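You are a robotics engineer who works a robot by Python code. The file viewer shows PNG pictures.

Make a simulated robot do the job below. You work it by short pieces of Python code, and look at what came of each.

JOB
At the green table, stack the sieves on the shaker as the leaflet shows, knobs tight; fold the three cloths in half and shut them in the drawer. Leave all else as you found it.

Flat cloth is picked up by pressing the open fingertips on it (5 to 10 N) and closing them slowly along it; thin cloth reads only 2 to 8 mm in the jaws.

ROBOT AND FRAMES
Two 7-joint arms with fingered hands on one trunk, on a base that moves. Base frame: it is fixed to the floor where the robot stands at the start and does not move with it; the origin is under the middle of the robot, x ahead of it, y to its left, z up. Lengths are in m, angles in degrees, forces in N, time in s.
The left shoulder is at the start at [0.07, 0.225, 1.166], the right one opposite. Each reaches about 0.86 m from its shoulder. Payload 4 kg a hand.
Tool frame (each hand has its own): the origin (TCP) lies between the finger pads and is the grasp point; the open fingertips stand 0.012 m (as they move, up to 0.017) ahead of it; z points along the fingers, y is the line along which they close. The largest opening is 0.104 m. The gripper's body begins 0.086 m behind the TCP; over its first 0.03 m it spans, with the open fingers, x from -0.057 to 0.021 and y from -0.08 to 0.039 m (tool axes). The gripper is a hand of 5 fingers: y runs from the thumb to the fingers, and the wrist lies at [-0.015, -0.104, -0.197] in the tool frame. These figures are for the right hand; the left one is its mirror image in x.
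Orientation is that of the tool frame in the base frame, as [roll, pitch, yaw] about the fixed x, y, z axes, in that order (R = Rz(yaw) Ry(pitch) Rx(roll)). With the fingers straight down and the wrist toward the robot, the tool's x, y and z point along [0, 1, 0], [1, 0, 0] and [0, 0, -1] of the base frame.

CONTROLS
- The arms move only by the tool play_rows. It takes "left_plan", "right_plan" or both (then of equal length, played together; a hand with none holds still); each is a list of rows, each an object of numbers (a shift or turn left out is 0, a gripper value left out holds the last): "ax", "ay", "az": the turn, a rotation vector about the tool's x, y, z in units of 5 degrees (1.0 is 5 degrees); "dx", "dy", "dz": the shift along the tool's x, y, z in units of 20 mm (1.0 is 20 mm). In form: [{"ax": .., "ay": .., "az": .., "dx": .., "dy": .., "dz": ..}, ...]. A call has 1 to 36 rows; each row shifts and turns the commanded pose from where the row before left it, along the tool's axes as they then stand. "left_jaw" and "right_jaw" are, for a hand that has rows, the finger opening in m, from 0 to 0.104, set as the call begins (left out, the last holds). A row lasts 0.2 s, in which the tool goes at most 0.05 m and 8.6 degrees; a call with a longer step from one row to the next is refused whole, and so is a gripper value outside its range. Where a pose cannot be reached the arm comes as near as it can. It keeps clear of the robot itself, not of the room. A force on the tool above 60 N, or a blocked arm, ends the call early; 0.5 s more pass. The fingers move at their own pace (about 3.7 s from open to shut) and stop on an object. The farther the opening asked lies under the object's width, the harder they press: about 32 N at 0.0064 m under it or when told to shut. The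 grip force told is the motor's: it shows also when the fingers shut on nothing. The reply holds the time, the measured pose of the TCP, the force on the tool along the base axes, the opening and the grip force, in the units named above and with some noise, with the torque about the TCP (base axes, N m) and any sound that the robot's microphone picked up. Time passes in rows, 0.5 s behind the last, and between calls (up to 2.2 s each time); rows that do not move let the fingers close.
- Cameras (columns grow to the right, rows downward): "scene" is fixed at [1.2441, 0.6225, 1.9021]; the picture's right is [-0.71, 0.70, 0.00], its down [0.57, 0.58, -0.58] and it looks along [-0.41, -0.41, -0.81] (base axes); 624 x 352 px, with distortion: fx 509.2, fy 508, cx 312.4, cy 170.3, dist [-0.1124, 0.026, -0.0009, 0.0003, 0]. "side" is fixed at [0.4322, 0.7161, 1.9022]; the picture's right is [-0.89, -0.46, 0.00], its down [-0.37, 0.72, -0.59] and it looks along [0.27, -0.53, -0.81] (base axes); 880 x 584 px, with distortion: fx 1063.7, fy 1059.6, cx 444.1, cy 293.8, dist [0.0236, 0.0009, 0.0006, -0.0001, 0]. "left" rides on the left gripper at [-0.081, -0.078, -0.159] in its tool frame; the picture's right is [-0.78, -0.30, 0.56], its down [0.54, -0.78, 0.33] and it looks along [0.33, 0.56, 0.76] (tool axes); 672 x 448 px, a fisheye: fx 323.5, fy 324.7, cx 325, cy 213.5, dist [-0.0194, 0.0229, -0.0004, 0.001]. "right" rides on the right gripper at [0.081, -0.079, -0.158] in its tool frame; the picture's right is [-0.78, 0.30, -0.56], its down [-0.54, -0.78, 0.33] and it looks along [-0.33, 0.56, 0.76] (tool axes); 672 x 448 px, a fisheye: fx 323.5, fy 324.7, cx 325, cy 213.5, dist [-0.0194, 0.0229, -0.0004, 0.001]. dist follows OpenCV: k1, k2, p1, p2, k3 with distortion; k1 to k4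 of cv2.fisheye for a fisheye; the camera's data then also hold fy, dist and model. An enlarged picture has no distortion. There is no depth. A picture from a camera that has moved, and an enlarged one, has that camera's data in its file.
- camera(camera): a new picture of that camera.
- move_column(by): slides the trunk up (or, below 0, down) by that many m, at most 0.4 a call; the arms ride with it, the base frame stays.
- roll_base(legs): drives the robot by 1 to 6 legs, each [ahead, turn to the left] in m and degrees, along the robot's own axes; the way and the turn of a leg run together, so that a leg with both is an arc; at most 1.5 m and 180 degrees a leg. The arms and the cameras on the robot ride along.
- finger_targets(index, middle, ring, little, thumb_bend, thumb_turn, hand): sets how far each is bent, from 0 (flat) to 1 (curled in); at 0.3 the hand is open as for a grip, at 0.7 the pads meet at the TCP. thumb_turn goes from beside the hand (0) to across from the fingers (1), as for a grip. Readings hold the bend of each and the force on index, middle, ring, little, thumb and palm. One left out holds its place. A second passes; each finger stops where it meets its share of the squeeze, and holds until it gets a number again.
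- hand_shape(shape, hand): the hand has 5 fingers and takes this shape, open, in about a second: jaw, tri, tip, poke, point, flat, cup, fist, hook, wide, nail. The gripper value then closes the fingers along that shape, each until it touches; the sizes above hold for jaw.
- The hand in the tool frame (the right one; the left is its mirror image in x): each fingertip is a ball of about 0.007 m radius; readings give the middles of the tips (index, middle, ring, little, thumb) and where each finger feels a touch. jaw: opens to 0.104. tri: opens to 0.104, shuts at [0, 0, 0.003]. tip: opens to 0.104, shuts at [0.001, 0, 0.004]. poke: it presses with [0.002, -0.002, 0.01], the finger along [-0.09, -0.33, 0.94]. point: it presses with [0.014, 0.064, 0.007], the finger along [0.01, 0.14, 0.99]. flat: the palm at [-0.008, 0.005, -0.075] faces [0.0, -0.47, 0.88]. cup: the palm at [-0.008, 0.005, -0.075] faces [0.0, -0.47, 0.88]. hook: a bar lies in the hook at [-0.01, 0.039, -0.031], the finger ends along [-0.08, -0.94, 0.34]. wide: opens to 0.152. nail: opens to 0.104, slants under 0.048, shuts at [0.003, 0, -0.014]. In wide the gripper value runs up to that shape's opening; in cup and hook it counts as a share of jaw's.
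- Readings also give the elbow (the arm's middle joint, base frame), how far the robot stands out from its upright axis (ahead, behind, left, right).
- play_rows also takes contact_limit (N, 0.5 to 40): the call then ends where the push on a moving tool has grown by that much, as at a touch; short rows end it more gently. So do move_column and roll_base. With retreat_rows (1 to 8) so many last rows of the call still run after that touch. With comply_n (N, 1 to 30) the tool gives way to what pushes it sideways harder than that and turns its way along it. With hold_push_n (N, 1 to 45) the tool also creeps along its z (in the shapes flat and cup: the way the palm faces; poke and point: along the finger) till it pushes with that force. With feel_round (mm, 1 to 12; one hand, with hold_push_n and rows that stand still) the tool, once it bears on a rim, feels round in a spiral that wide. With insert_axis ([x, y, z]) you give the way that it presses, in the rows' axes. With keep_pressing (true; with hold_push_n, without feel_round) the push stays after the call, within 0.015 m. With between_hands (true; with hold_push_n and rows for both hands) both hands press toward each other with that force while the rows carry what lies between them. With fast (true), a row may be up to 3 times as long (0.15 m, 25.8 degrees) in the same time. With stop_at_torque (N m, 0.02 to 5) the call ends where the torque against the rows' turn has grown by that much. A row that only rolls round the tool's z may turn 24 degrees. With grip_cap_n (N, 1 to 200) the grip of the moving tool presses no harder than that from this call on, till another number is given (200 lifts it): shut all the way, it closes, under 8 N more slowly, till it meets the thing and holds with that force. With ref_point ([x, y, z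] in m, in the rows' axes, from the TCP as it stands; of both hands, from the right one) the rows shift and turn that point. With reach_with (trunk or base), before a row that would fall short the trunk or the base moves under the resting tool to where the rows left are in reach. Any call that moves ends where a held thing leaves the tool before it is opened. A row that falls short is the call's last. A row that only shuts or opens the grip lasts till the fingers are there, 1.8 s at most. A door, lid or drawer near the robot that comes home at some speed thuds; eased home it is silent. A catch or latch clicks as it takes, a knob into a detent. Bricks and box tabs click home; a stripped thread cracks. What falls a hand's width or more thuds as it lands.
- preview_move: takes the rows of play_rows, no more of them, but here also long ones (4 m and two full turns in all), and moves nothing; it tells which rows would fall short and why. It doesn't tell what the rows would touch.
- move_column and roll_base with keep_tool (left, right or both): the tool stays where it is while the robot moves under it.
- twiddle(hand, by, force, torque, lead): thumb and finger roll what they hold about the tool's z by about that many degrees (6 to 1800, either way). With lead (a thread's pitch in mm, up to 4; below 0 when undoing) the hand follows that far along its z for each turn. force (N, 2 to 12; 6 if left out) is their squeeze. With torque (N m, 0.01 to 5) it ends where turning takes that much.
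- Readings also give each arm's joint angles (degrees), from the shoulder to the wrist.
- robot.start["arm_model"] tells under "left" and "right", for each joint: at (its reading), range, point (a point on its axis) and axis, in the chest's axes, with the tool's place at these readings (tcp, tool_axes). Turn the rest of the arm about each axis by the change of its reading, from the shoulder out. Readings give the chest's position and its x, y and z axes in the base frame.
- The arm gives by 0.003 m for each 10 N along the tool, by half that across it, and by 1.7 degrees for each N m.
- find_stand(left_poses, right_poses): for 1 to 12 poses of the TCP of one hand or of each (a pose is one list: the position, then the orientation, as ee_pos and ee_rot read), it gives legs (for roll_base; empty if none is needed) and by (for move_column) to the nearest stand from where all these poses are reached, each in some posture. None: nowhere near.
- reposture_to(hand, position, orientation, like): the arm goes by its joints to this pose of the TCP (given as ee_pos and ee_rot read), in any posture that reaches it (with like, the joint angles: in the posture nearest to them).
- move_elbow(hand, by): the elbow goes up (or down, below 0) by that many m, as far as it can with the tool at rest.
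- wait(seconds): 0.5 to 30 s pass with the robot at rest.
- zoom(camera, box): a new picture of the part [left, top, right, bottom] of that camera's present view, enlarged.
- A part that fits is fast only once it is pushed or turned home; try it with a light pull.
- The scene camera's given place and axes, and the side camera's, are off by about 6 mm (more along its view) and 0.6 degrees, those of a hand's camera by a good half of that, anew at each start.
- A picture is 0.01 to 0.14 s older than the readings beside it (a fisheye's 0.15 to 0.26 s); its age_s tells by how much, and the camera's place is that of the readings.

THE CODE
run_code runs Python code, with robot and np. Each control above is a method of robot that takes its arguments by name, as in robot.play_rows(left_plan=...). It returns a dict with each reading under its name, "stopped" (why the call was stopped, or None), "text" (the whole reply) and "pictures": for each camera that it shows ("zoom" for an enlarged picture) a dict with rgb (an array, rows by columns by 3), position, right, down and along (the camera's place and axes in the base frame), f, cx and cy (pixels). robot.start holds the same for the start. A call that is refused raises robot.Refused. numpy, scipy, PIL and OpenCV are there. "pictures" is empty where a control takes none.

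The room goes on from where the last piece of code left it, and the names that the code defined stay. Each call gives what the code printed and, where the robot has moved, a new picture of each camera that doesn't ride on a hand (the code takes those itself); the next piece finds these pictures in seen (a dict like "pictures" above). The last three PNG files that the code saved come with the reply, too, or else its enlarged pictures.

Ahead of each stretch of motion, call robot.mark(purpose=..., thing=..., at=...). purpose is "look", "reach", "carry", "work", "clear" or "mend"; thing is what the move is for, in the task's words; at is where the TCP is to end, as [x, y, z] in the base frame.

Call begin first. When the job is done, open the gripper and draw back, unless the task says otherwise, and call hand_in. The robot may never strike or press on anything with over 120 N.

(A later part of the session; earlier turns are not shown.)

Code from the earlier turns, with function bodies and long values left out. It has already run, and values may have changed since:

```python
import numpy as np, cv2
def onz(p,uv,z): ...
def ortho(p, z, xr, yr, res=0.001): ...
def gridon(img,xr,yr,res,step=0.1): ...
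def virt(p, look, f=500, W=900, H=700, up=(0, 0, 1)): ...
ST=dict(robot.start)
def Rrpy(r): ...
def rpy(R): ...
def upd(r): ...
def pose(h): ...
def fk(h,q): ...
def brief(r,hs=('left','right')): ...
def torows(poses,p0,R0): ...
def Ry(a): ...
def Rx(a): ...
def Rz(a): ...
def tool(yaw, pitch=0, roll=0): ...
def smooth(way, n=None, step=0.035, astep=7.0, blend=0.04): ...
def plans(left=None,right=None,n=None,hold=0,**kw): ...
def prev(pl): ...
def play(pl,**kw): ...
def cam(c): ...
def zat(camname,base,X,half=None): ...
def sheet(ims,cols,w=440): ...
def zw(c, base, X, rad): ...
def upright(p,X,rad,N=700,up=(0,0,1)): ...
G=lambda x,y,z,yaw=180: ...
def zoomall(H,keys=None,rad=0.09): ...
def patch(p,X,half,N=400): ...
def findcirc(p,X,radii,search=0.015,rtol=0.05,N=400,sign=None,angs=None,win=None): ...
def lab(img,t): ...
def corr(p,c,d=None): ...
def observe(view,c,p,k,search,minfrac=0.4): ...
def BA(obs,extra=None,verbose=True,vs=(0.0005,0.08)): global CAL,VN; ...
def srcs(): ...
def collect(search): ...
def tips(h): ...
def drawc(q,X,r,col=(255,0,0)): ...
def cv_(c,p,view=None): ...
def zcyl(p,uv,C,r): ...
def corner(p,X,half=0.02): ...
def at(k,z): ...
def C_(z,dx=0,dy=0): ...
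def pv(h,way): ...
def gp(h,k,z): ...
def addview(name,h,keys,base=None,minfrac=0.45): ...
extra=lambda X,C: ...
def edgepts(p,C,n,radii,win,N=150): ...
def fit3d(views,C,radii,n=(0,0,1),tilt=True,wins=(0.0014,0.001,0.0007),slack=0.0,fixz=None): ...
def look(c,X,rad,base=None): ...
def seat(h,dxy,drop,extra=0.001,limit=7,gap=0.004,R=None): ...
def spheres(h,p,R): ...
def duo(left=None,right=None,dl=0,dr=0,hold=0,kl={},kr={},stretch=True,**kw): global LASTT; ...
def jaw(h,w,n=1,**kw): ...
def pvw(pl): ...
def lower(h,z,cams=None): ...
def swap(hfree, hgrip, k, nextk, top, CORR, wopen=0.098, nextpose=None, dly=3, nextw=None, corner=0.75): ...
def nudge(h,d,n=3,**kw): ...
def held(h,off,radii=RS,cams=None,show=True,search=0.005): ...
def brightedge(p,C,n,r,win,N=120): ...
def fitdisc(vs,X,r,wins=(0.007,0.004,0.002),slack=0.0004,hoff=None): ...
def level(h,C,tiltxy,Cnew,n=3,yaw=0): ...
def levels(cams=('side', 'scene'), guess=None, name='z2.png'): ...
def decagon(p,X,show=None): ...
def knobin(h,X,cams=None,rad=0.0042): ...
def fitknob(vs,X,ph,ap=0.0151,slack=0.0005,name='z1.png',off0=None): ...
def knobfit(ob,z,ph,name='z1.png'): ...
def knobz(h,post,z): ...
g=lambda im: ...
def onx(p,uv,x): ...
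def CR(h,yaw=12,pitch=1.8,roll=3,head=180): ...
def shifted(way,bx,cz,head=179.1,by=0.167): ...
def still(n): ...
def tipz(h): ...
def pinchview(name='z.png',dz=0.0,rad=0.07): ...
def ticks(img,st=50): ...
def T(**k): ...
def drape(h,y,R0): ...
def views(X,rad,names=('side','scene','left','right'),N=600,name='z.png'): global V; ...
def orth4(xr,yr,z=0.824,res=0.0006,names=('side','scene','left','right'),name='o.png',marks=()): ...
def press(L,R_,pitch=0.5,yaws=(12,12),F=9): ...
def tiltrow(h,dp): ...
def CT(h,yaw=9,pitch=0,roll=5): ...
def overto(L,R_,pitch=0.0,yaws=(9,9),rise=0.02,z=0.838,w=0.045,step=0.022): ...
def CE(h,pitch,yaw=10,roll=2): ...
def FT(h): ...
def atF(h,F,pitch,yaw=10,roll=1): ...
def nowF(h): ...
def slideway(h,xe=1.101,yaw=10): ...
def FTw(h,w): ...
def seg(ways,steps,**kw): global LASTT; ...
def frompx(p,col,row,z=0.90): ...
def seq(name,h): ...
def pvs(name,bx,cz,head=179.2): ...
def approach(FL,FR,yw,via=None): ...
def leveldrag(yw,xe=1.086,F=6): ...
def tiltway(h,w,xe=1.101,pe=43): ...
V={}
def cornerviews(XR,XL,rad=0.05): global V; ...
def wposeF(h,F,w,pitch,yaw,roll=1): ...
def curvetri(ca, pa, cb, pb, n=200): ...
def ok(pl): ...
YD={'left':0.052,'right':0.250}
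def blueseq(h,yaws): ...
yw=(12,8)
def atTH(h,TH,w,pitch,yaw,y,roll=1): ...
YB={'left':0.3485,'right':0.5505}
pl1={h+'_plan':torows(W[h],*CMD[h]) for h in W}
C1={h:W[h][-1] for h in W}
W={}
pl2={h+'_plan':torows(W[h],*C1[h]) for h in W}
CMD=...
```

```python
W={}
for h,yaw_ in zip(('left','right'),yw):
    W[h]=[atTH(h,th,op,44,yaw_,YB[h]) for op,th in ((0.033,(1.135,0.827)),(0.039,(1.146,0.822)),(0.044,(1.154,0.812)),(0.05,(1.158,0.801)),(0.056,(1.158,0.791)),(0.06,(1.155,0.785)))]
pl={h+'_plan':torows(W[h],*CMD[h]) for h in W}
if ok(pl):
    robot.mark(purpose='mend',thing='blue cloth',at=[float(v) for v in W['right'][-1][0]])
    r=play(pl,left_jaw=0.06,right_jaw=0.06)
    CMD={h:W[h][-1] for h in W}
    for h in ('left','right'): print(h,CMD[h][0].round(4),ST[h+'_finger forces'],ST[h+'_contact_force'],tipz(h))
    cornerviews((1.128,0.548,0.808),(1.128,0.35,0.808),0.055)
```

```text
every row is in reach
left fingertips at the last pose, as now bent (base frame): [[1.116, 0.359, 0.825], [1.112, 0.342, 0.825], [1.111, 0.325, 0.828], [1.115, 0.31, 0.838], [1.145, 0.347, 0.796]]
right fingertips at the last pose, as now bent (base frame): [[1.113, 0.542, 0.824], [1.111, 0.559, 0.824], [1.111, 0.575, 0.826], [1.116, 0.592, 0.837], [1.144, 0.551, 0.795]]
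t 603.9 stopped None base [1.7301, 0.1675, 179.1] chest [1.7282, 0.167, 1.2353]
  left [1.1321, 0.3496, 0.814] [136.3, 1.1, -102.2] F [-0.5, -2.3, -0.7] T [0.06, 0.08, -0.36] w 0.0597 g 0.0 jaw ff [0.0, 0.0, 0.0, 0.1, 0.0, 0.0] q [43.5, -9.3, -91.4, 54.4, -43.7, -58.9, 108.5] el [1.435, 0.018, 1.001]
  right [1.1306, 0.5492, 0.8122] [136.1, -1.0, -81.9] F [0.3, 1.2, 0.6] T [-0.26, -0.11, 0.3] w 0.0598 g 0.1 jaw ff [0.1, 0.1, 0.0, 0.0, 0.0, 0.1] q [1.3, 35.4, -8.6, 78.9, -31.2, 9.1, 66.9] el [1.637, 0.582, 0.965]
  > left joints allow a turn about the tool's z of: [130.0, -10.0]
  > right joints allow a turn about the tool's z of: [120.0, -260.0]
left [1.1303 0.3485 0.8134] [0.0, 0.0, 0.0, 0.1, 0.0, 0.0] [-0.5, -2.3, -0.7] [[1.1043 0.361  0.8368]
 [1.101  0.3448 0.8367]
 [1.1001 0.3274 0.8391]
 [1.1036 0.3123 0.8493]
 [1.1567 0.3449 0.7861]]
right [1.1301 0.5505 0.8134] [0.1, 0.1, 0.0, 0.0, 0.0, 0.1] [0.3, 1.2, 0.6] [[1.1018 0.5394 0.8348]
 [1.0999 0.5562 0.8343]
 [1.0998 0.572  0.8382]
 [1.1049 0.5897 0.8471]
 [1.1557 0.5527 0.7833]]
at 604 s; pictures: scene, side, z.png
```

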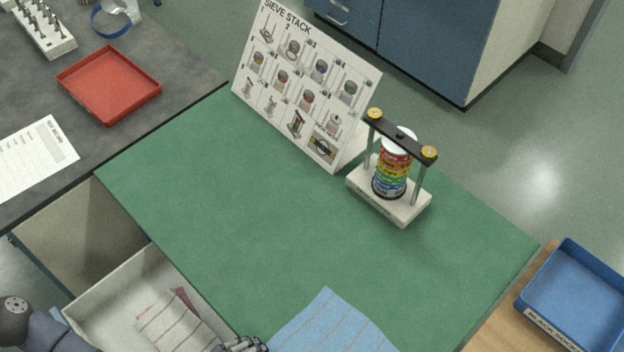

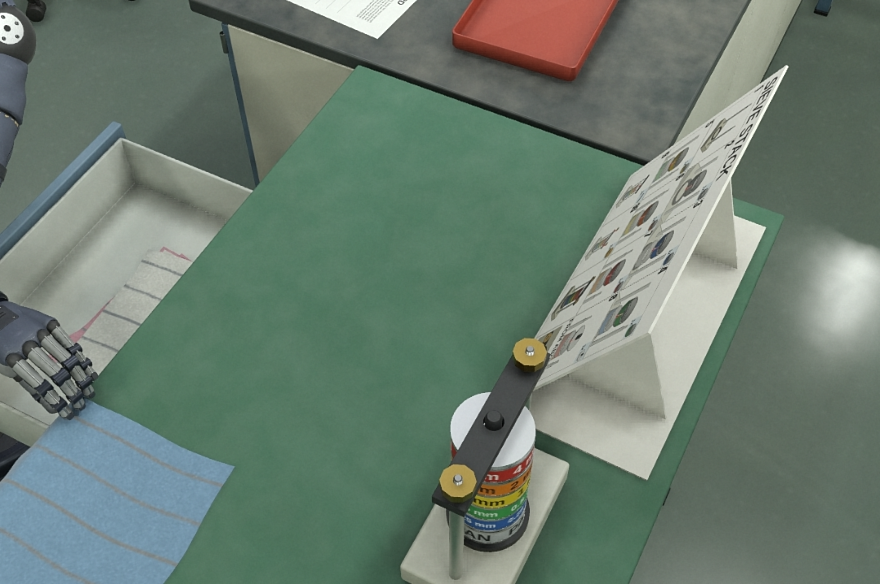

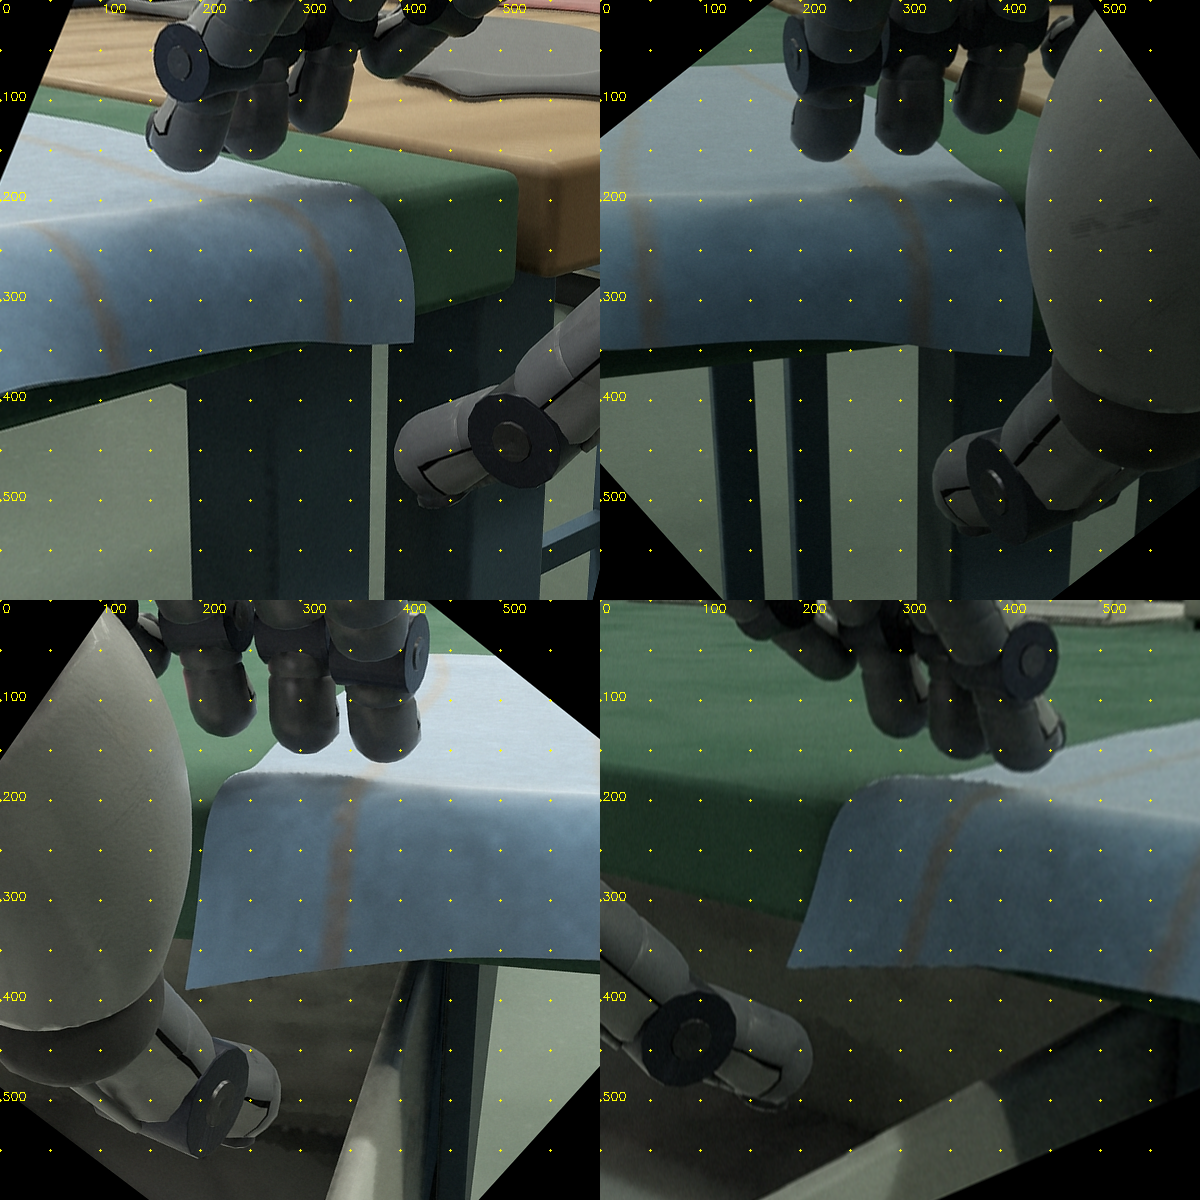

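```python
print('Rc',T(leftR=(414,343),rightR=(430,356)),'Rs',T(leftR=(332,341),rightR=(322,345)),'Rmid',T(leftR=(316,250),rightR=(313,247)),'th',T(leftR=(430,457),rightR=(372,480)),tipz('right')[4])
print('Lc',T(leftL=(187,389),rightL=(188,367)),'Ls',T(leftL=(333,367),rightL=(312,367)),'Lmid',T(leftL=(343,260),rightL=(340,258)),'th',T(leftL=(238,494),rightL=(172,457)),tipz('left')[4])
print('leg',T(leftR=(272,352),rightR=(352,348)))
```

```text
Rc (array([1.135, 0.571, 0.797]), array([0.0002, 0.0002])) Rs (array([1.134, 0.55 , 0.801]), array([0.0001, 0.0001])) Rmid (array([1.13 , 0.55 , 0.818]), array([0.0005, 0.0005])) th (array([1.158, 0.552, 0.786]), array([0.0003, 0.0003])) [1.1557 0.5527 0.7833]
Lc (array([1.139, 0.331, 0.793]), array([0.0004, 0.0004])) Ls (array([1.134, 0.357, 0.798]), array([0.0002, 0.0002])) Lmid (array([1.126, 0.358, 0.816]), array([0.0005, 0.0005])) th (array([1.159, 0.346, 0.785]), array([0.0006, 0.0006])) [1.1567 0.3449 0.7861]
leg (array([1.094, 0.57 , 0.784]), array([0.0009, 0.0009]))
at 604 s; pictures: none, as the robot has not moved
```

```python
W1={};W={}
for h,yaw_,dx,dz in (('left',yw[0],-0.001,-0.001),('right',yw[1],-0.001,0.002)):
    W1[h]=[atTH(h,(x+dx,z+dz),0.06,44,yaw_,YB[h]) for x,z in ((1.145,0.784),(1.132,0.7835),(1.122,0.7845))]
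    W[h]=[atTH(h,(x+dx,z+dz*(k<4)),op,44,yaw_,YB[h]) for k,(x,z,op) in enumerate(((1.1245,0.7885,.055),(1.129,0.793,.049),(1.133,0.799,.043),(1.136,0.805,.038),(1.137,0.811,.032),(1.135,0.816,.027),(1.131,0.821,.026),(1.128,0.824,.026)))]
pl1={h+'_plan':torows(W1[h],*CMD[h]) for h in W}
pl2={h+'_plan':torows(W[h],*W1[h][-1]) for h in W}
if ok({k:pl1[k]+pl2[k] for k in pl1}):
    robot.mark(purpose='reach',thing='blue cloth',at=[float(v) for v in W['right'][-1][0]])
    play(pl1); r=play(pl2,left_jaw=0.026,right_jaw=0.026)
    CMD={h:W[h][-1] for h in W}
    for h in ('left','right'): print(h,CMD[h][0].round(4),ST[h+'_finger forces'],ST[h+'_contact_force'],tipz(h))
    cornerviews((1.128,0.548,0.83),(1.128,0.35,0.83),0.05)
```

```text
every row is in reach
left fingertips at the last pose, as now bent (base frame): [[1.088, 0.361, 0.864], [1.085, 0.344, 0.863], [1.084, 0.327, 0.866], [1.087, 0.312, 0.877], [1.141, 0.344, 0.812]]
right fingertips at the last pose, as now bent (base frame): [[1.086, 0.54, 0.862], [1.084, 0.557, 0.862], [1.084, 0.573, 0.865], [1.089, 0.59, 0.874], [1.14, 0.553, 0.811]]
t 604.9 stopped None base [1.7302, 0.1675, 179.1] chest [1.7279, 0.1673, 1.2353]
  left [1.0975, 0.35, 0.8119] [136.3, 1.1, -102.3] F [-0.5, 1.5, -0.7] T [0.0, 0.16, 0.01] w 0.0597 g 0.1 jaw ff [0.0, 0.0, 0.1, 0.0, 0.0, 0.0] q [45.6, -12.8, -90.3, 44.2, -44.8, -52.8, 112.5] el [1.43, 0.038, 1.013]
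  right [1.0955, 0.5501, 0.8136] [136.1, -1.0, -81.9] F [0.9, 0.1, -0.5] T [-0.1, 0.08, 0.12] w 0.0598 g 0.0 jaw ff [0.0, 0.0, 0.0, 0.0, 0.1, 0.0] q [8.9, 34.8, -12.6, 72.1, -31.1, 9.8, 67.1] el [1.602, 0.578, 0.968]
  > left joints allow a turn about the tool's z of: [130.0, 0.0]
  > right joints allow a turn about the tool's z of: [280.0, -260.0]
t 607.1 stopped None base [1.7301, 0.1675, 179.1] chest [1.7282, 0.1672, 1.2355]
  left [1.1158, 0.3497, 0.8413] [136.3, 1.1, -102.3] F [-0.6, -0.8, -0.1] T [-0.05, 0.02, -0.27] w 0.0273 g 0.1 jaw ff [0.0, 0.0, 0.1, 0.1, 0.0, 0.0] q [46.7, -8.3, -90.5, 57.3, -39.6, -58.9, 105.2] el [1.421, 0.013, 1.013]
  right [1.1143, 0.5499, 0.8393] [136.1, -1.0, -81.9] F [0.5, -0.1, -2.0] T [-0.08, 0.24, -0.08] w 0.0253 g 0.1 jaw ff [0.1, 0.0, 0.1, 0.1, 0.0, 0.1] q [4.5, 39.9, -13.2, 81.1, -29.0, 4.8, 69.9] el [1.624, 0.601, 0.982]
  > left joints allow a turn about the tool's z of: [130.0, -10.0]
  > right joints allow a turn about the tool's z of: [290.0, -260.0]
left [1.1143 0.3485 0.8406] [0.0, 0.0, 0.1, 0.1, 0.0, 0.0] [-0.6, -0.8, -0.1] [[1.1001 0.359  0.852 ]
 [1.0965 0.3424 0.8529]
 [1.0941 0.3254 0.854 ]
 [1.0994 0.3094 0.8649]
 [1.1285 0.3469 0.8257]]
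right [1.1142 0.5505 0.8406] [0.1, 0.0, 0.1, 0.1, 0.0, 0.1] [0.5, -0.1, -2.0] [[1.098  0.5422 0.8504]
 [1.0976 0.5588 0.8498]
 [1.0957 0.5747 0.8532]
 [1.0996 0.5913 0.8634]
 [1.1269 0.551  0.8227]]
at 607 s; pictures: scene, side, z.png
```

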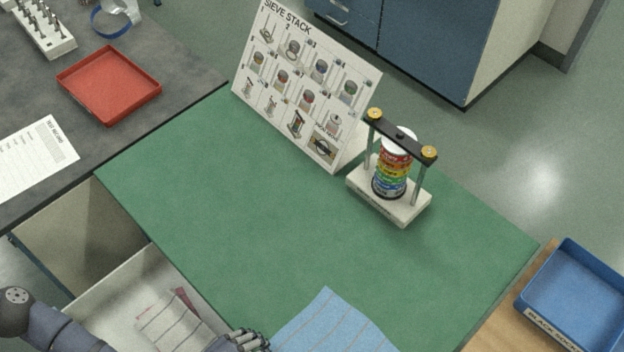

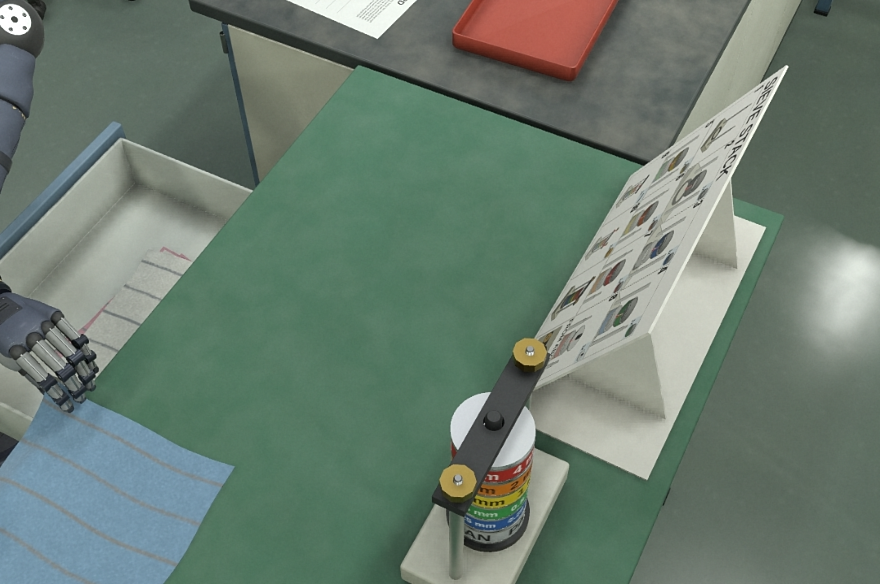

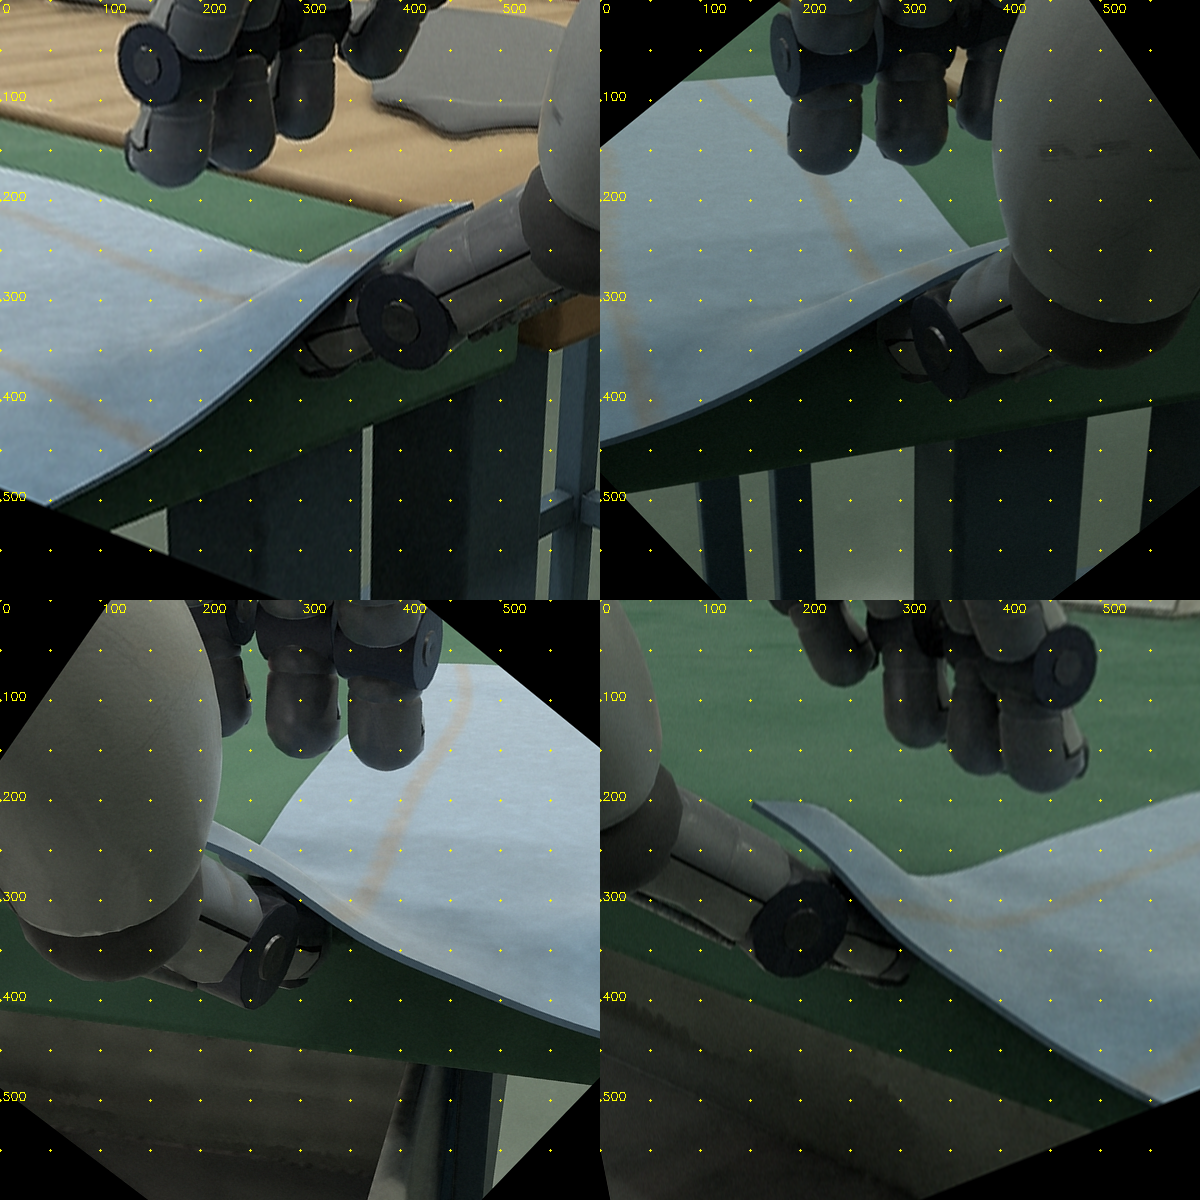

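```python
print(curvetri('rightR',[(395,254),(360,266),(320,284),(280,305),(230,333)],'leftR',[(472,207),(430,222),(390,250),(350,285),(300,330),(250,375),(200,418),(150,452),(50,505)]))
print(curvetri('leftL',[(212,247),(250,268),(290,293),(330,320),(380,350)],'rightL',[(153,205),(190,228),(230,270),(270,315),(320,365),(400,425),(550,505)]))
print(onz(V['leftR'],(472,205),0.84).round(3))
```

```text
[[1.1429 0.5585 0.8422 0.    ]
 [1.1445 0.5522 0.8415 0.    ]
 [1.1464 0.5452 0.8402 0.    ]
 [1.1467 0.5389 0.8378 0.    ]
 [1.1464 0.5313 0.8342 0.    ]]
[[1.1474 0.3414 0.846  0.    ]
 [1.1466 0.3469 0.8429 0.    ]
 [1.1466 0.353  0.8394 0.    ]
 [1.1472 0.3592 0.836  0.    ]
 [1.1482 0.367  0.8326 0.    ]]
[1.132 0.587 0.84 ]
at 607 s; pictures: none, as the robot has not moved
```

```python
W={}
for h,tx,tz in (('left',1.1245,0.8318),('right',1.1252,0.8335)):
    p,R=CMD[h]; t=np.array([tx,p[1],tz])
    W[h]=[(p+(t-p)*k/4,R) for k in range(1,5)]
pl={h+'_plan':torows(W[h],*CMD[h])+[dict(dx=0.0)]*2 for h in W}
robot.mark(purpose='reach',thing='blue cloth',at=[float(v) for v in W['right'][-1][0]])
r=play(pl,left_jaw=0.0,right_jaw=0.0,grip_cap_n=15)
CMD={h:W[h][-1] for h in W}
for h in ('left','right'): print(h,CMD[h][0].round(4),ST[h+'_finger forces'],ST[h+'_contact_force'],tipz(h))
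cornerviews((1.128,0.548,0.835),(1.128,0.35,0.835),0.05)
```

```text
t 608.8 stopped None base [1.7301, 0.1675, 179.1] chest [1.7283, 0.167, 1.2355]
  left [1.1257, 0.3489, 0.8322] [136.2, 1.1, -102.2] F [-2.1, 0.4, -1.1] T [0.04, 0.44, -0.17] w 0.0 g 7.8 jaw ff [0.0, 0.0, 0.0, 0.0, 0.1, 0.0] q [45.3, -8.2, -91.1, 57.5, -41.0, -59.7, 106.1] el [1.426, 0.012, 1.008]
  right [1.1256, 0.5493, 0.8322] [136.1, -1.0, -81.9] F [-0.1, 0.8, 0.2] T [-0.47, 0.01, 0.16] w 0.0 g 13.3 jaw ff [0.1, 0.0, 0.0, 0.0, 0.1, 0.0] q [2.0, 38.8, -11.0, 81.9, -29.3, 5.7, 68.6] el [1.635, 0.597, 0.977]
  > left_mean force: [-1.66, 0.15, -1.95]
  > right_mean force: [-0.04, 0.79, -0.13]
  > left joints allow a turn about the tool's z of: [130.0, -10.0]
  > right joints allow a turn about the tool's z of: [290.0, -260.0]
left [1.1245 0.3485 0.8318] [0.0, 0.0, 0.0, 0.0, 0.1, 0.0] [-2.1, 0.4, -1.1] [[1.1189 0.3571 0.8336]
 [1.1195 0.3393 0.8294]
 [1.119  0.3213 0.831 ]
 [1.1236 0.3059 0.8415]
 [1.1283 0.3484 0.8219]]
right [1.1252 0.5505 0.8335] [0.1, 0.0, 0.0, 0.0, 0.1, 0.0] [-0.1, 0.8, 0.2] [[1.1215 0.5425 0.8314]
 [1.1177 0.5597 0.8307]
 [1.1205 0.5765 0.8319]
 [1.127  0.5933 0.8419]
 [1.1301 0.5501 0.8221]]
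at 610 s; pictures: scene, side, z.png
```

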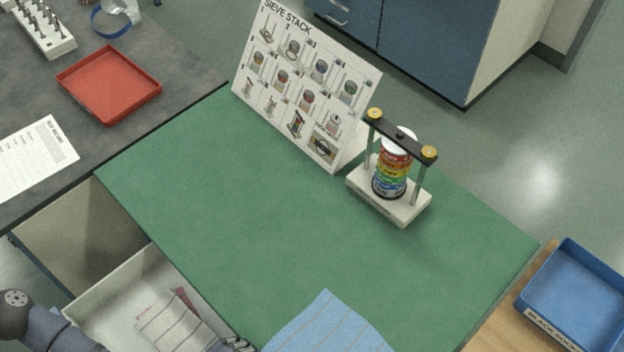

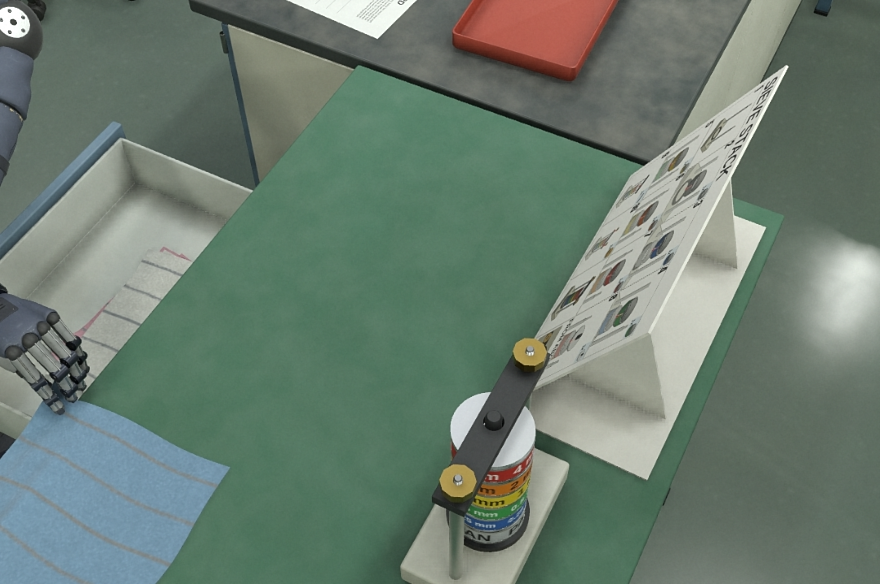

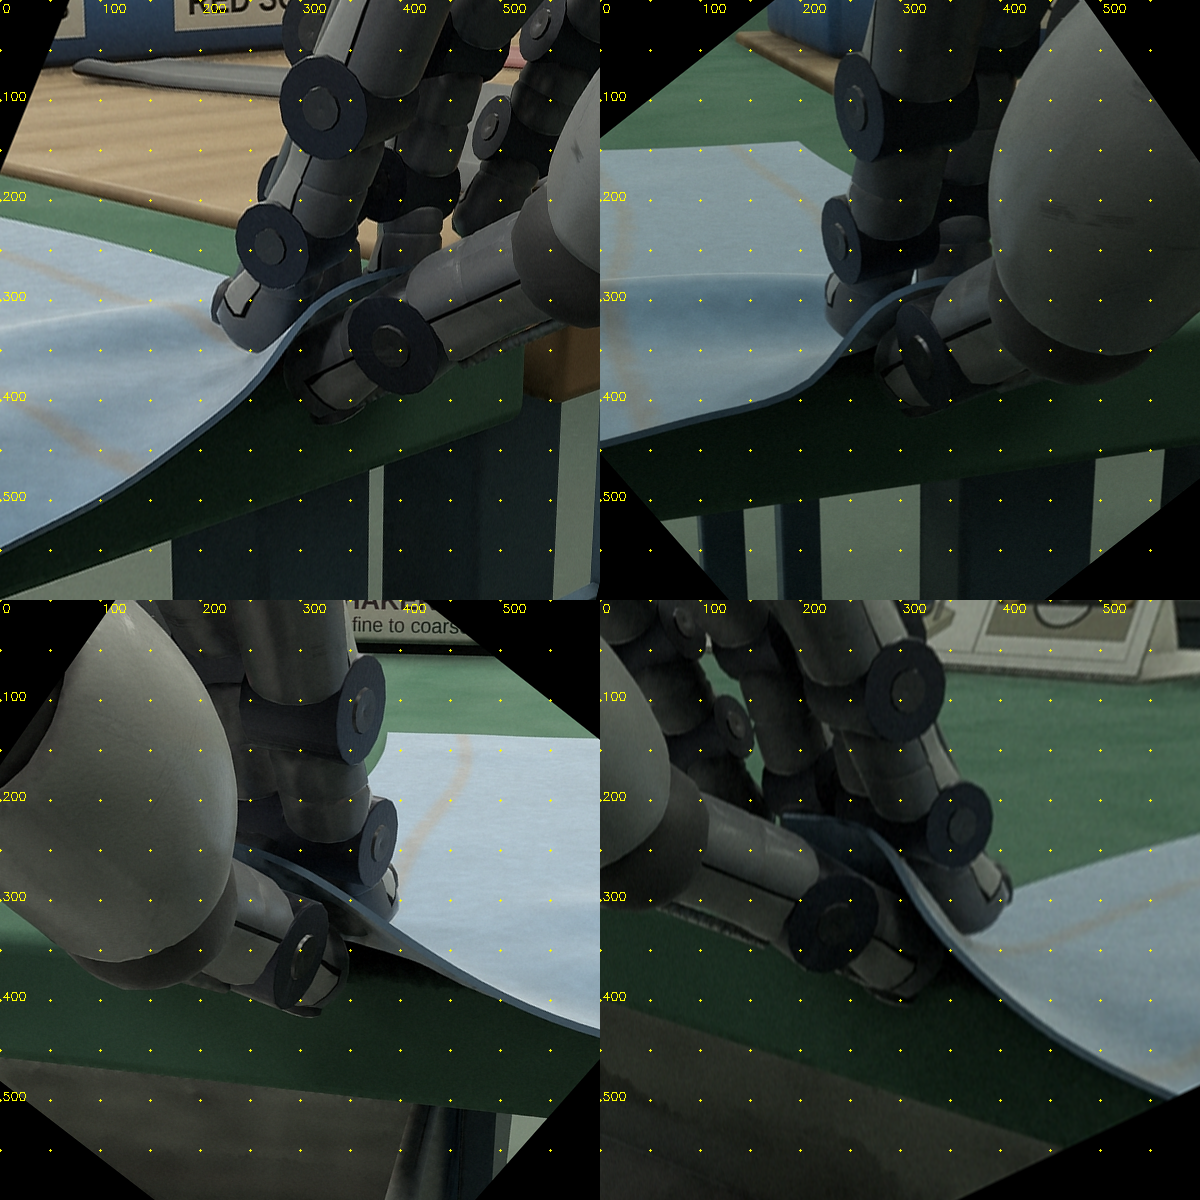

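```python
cR=curvetri('rightR',[(345,279),(310,285),(275,305),(250,335),(215,380)],'leftR',[(410,272),(365,276),(325,300),(290,335),(255,380),(200,428),(130,477),(0,547)])
cL=curvetri('leftL',[(240,248),(280,264),(320,285),(360,310),(420,350)],'rightL',[(183,218),(230,220),(270,230),(300,275),(330,325),(370,370),(450,440),(570,495)])
for h,c in (('right',cR),('left',cL)):
    p,R=pose(h); print(h,((c[:,:3]-p)@R).round(4),c[:,3])
W={}
for h,w in (('left',yw[0]),('right',yw[1])):
    p,R=pose(h); y=p[1]+(0.001 if h=='left' else -0.001)
    W[h]=[[(p+[0.005,0,0.015],R),((1.145,y,0.90),CE(h,37,w,1)),((1.165,y,1.02),CE(h,27,w,1))]]
pl=seg(W,[0.022],blend=0.03)
ok(pl)
```

```text
right [[-0.0007 -0.0037 -0.0157]
 [ 0.0088 -0.0072 -0.0224]
 [ 0.0129 -0.0071 -0.0176]
 [ 0.0143 -0.0071 -0.0082]
 [ 0.0176 -0.0089  0.003 ]] [0.0005 0.0002 0.     0.     0.    ]
left [[ 0.0137  0.0098 -0.0017]
 [ 0.0029  0.0054 -0.006 ]
 [-0.0064  0.0014 -0.0081]
 [-0.0151 -0.0027 -0.0094]
 [-0.0258 -0.0072 -0.0078]] [0.0001 0.     0.     0.     0.    ]
rows 10 gap 0.036
every row is in reach
left fingertips at the last pose, as now bent (base frame): [[1.16, 0.361, 1.018], [1.161, 0.339, 1.016], [1.16, 0.323, 1.018], [1.161, 0.309, 1.031], [1.168, 0.351, 1.015]]
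right fingertips at the last pose, as now bent (base frame): [[1.161, 0.545, 1.018], [1.159, 0.559, 1.018], [1.161, 0.576, 1.02], [1.163, 0.592, 1.031], [1.17, 0.551, 1.013]]
at 610 s; pictures: scene, side
```

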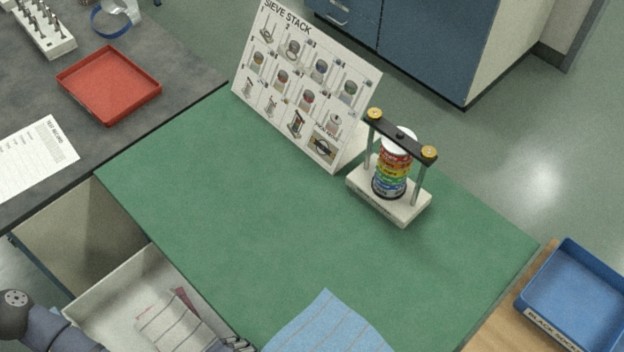

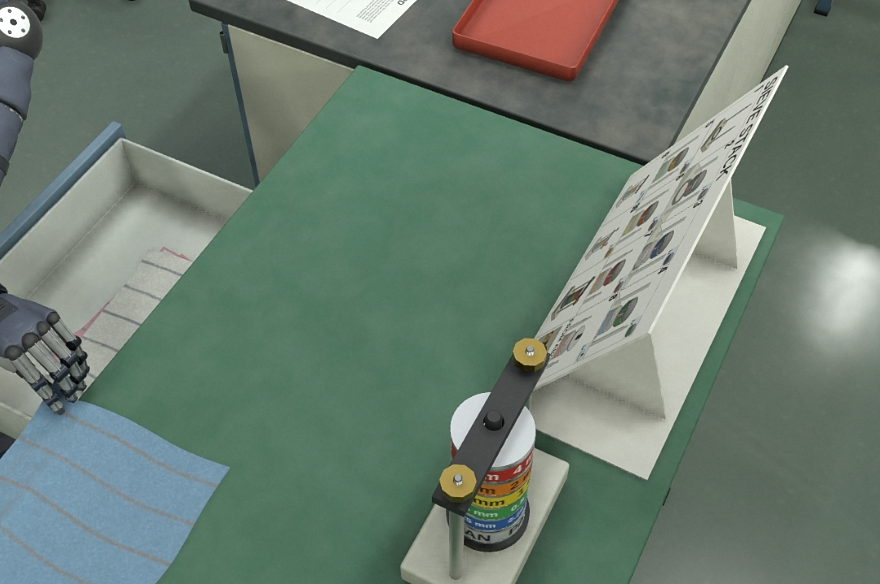

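```python
cornerviews((1.128,0.548,0.835),(1.128,0.35,0.835),0.04)
```

```text
at 610 s; pictures: z.png
```

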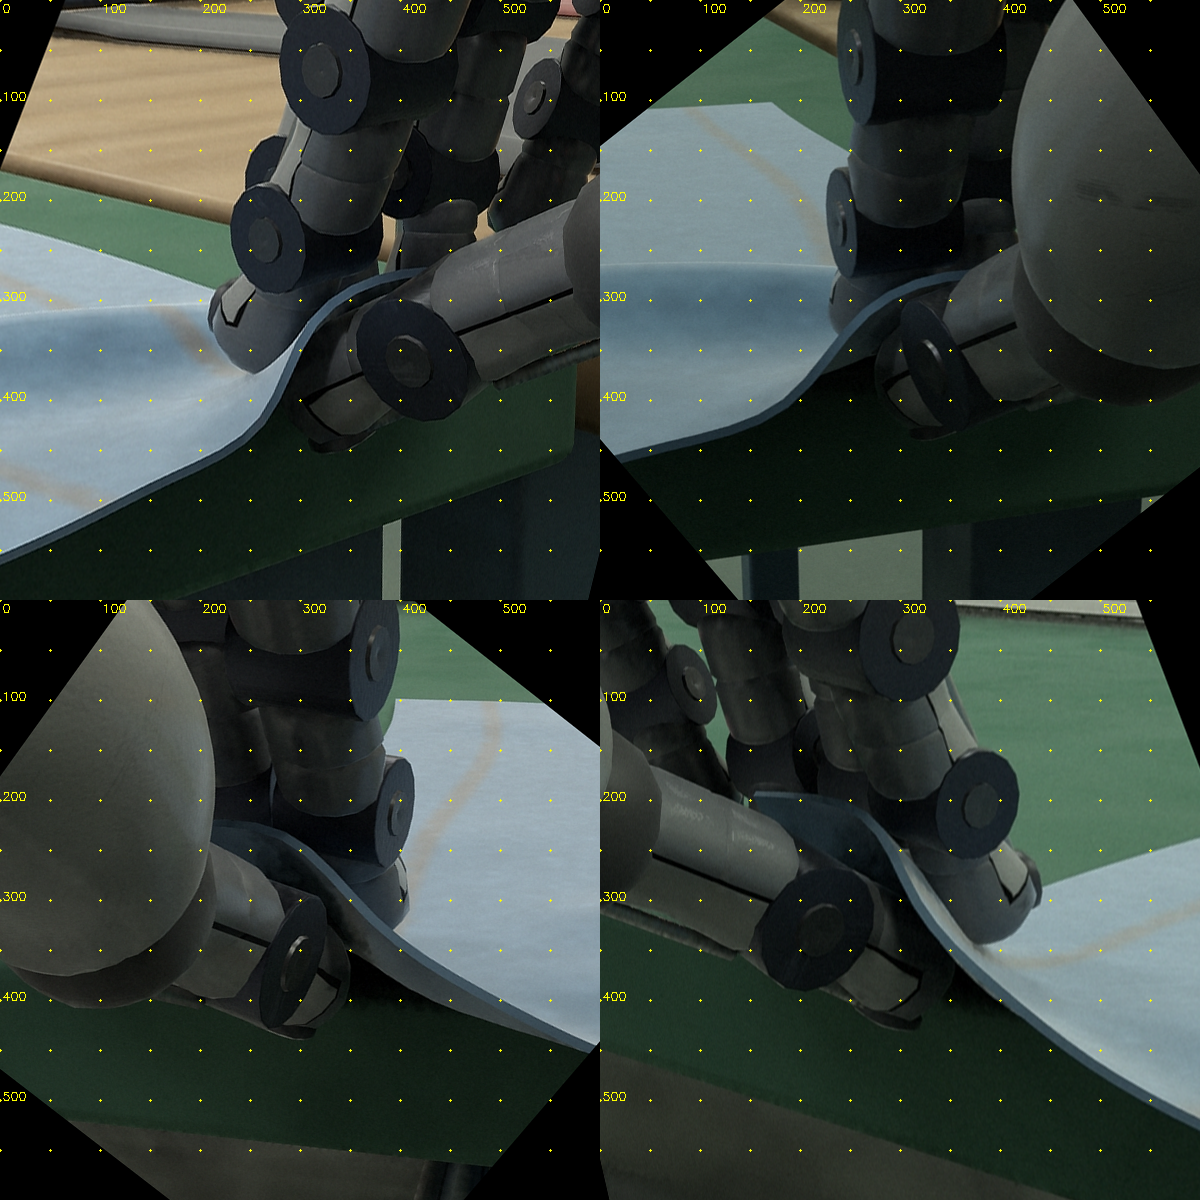

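```python
cR=curvetri('rightR',[(360,272),(315,279),(280,296),(250,326),(215,365)],'leftR',[(425,271),(380,275),(335,298),(300,338),(262,415),(200,462),(100,510)])
cL=curvetri('leftL',[(215,224),(265,228),(300,252),(335,288),(400,345)],'rightL',[(155,194),(210,197),(260,215),(295,255),(325,310),(370,365),(450,435),(590,522)])
for h,c in (('right',cR),('left',cL)):
    p,R=pose(h); print(h,((c[:,:3]-p)@R).round(4),c[:,3])
if ok(pl):
    robot.mark(purpose='carry',thing='blue cloth',at=[1.165,0.548,1.02])
    r=play(pl)
    pinchview('z.png',dz=-0.02,rad=0.07)
    W={}
    for h,w in (('left',yw[0]),('right',yw[1])):
        p,R=pose(h); y0=p[1]; y1=YD[h]
        W[h]=[[((1.19,y0-0.03,1.052),CE(h,24,w,1)),((1.215,y1+0.05,1.052),CE(h,20,10,1)),((1.24,y1,1.02),CE(h,17,10,1)),((1.268,y1,0.96),CE(h,12,10,1))]]
    pl=seg(W,[0.024],blend=0.04); ok(pl)
```

```text
right [[-0.0018 -0.0035 -0.0147]
 [ 0.0082 -0.0071 -0.0217]
 [ 0.0192 -0.0145 -0.0342]
 [ 0.0146 -0.0077 -0.0142]
 [ 0.0187 -0.0103 -0.0098]] [0.0009 0.0006 0.     0.     0.    ]
left [[ 0.0146  0.0103 -0.0038]
 [ 0.0021  0.0057 -0.0124]
 [-0.0029  0.0038 -0.0106]
 [-0.0079  0.0008 -0.0075]
 [-0.017  -0.0037 -0.0028]] [0.     0.     0.     0.0001 0.    ]
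every row is in reach
left fingertips at the last pose, as now bent (base frame): [[1.16, 0.361, 1.018], [1.161, 0.339, 1.016], [1.16, 0.323, 1.018], [1.161, 0.309, 1.031], [1.168, 0.351, 1.015]]
right fingertips at the last pose, as now bent (base frame): [[1.161, 0.545, 1.018], [1.159, 0.559, 1.018], [1.161, 0.576, 1.02], [1.163, 0.592, 1.031], [1.17, 0.551, 1.013]]
t 611.9 stopped None base [1.7302, 0.1675, 179.1] chest [1.728, 0.1672, 1.2347]
  left [1.1653, 0.351, 1.0199] [153.0, 0.9, -102.1] F [0.0, -0.7, -1.3] T [-0.01, 0.13, -0.17] w 0.0 g 15.3 jaw ff [0.1, 0.0, 0.1, 0.0, 0.0, 0.0] q [70.5, -3.4, -85.7, 90.0, 7.4, -83.4, 81.9] el [1.346, -0.014, 1.127]
  right [1.1653, 0.5487, 1.0203] [153.2, -1.1, -82.3] F [1.5, -0.4, -3.3] T [-0.41, 0.5, -0.1] w 0.0 g 15.2 jaw ff [0.0, 0.0, 0.0, 0.1, 0.0, 0.0] q [38.1, 83.3, -50.4, 113.8, 34.6, -25.9, 53.0] el [1.622, 0.719, 1.2]
  > left joints allow a turn about the tool's z of: [70.0, -40.0]
  > right joints allow a turn about the tool's z of: [140.0, 0.0]
rows 18 gap 0.025
every row is in reach
left fingertips at the last pose, as now bent (base frame): [[1.262, 0.059, 0.956], [1.266, 0.04, 0.955], [1.264, 0.024, 0.958], [1.262, 0.01, 0.971], [1.271, 0.051, 0.956]]
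right fingertips at the last pose, as now bent (base frame): [[1.264, 0.246, 0.957], [1.263, 0.26, 0.956], [1.263, 0.277, 0.959], [1.261, 0.293, 0.971], [1.275, 0.253, 0.954]]
at 612 s; pictures: scene, side, z.png
```

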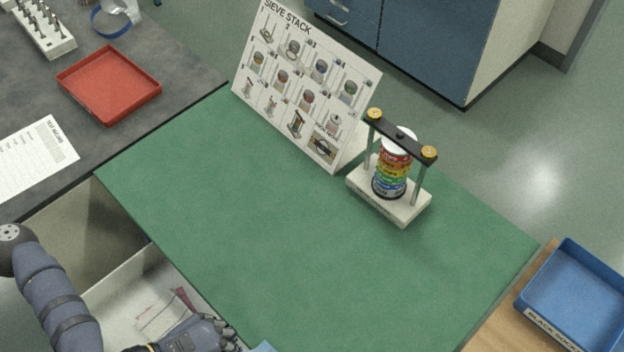

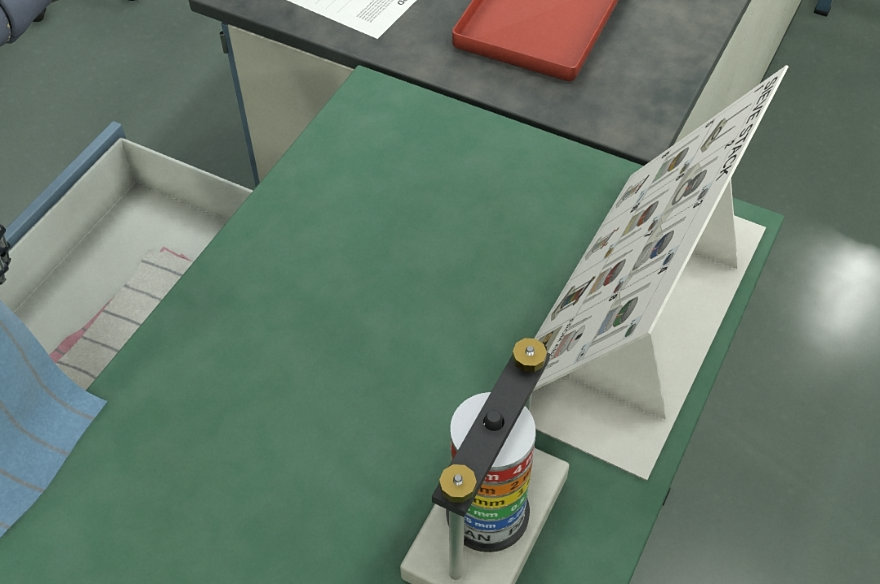

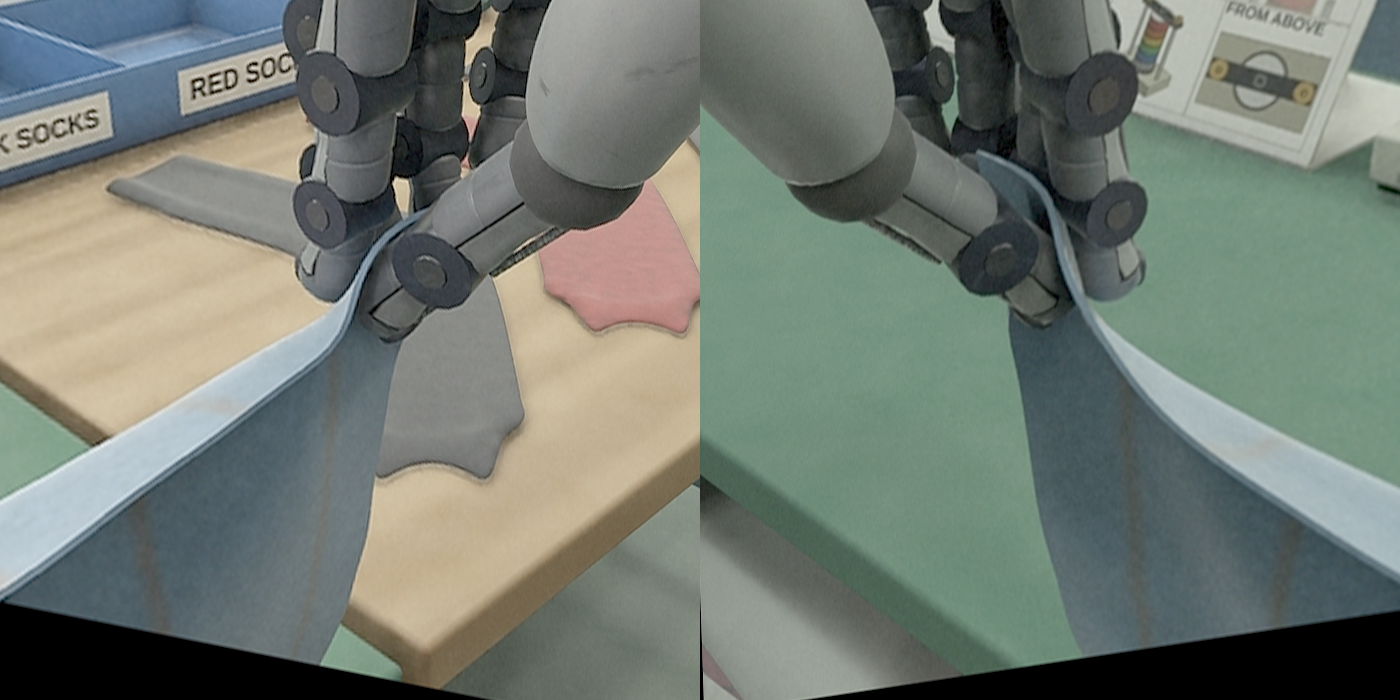

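```python
robot.mark(purpose='carry',thing='blue cloth',at=[1.268,0.25,0.96])
r=play(pl)
views(np.array([1.25,0.15,0.72]),0.18)
```

```text
t 616.6 stopped None base [1.7301, 0.1675, 179.1] chest [1.728, 0.1668, 1.2363]
  left [1.2691, 0.0517, 0.9595] [167.7, 1.0, -99.9] F [0.5, 0.6, 1.2] T [-0.13, 0.05, 0.14] w 0.0 g 15.0 jaw ff [0.0, 0.1, 0.1, 0.0, 0.0, 0.0] q [60.9, 50.7, -83.6, 136.0, 17.7, -78.9, 79.3] el [1.456, -0.2979, 1.129]
  right [1.2685, 0.2493, 0.9592] [167.8, -1.0, -79.9] F [0.2, -0.4, 0.3] T [-0.18, 0.0, 0.31] w 0.0 g 14.8 jaw ff [0.0, 0.0, 0.1, 0.1, 0.1, 0.0] q [45.0, 38.6, -66.7, 132.9, 13.4, -87.0, 66.3] el [1.467, 0.587, 1.051]
  > left joints allow a turn about the tool's z of: [260.0, -40.0]
  > right joints allow a turn about the tool's z of: [30.0, -250.0]
at 617 s; pictures: scene, side, z.png
```

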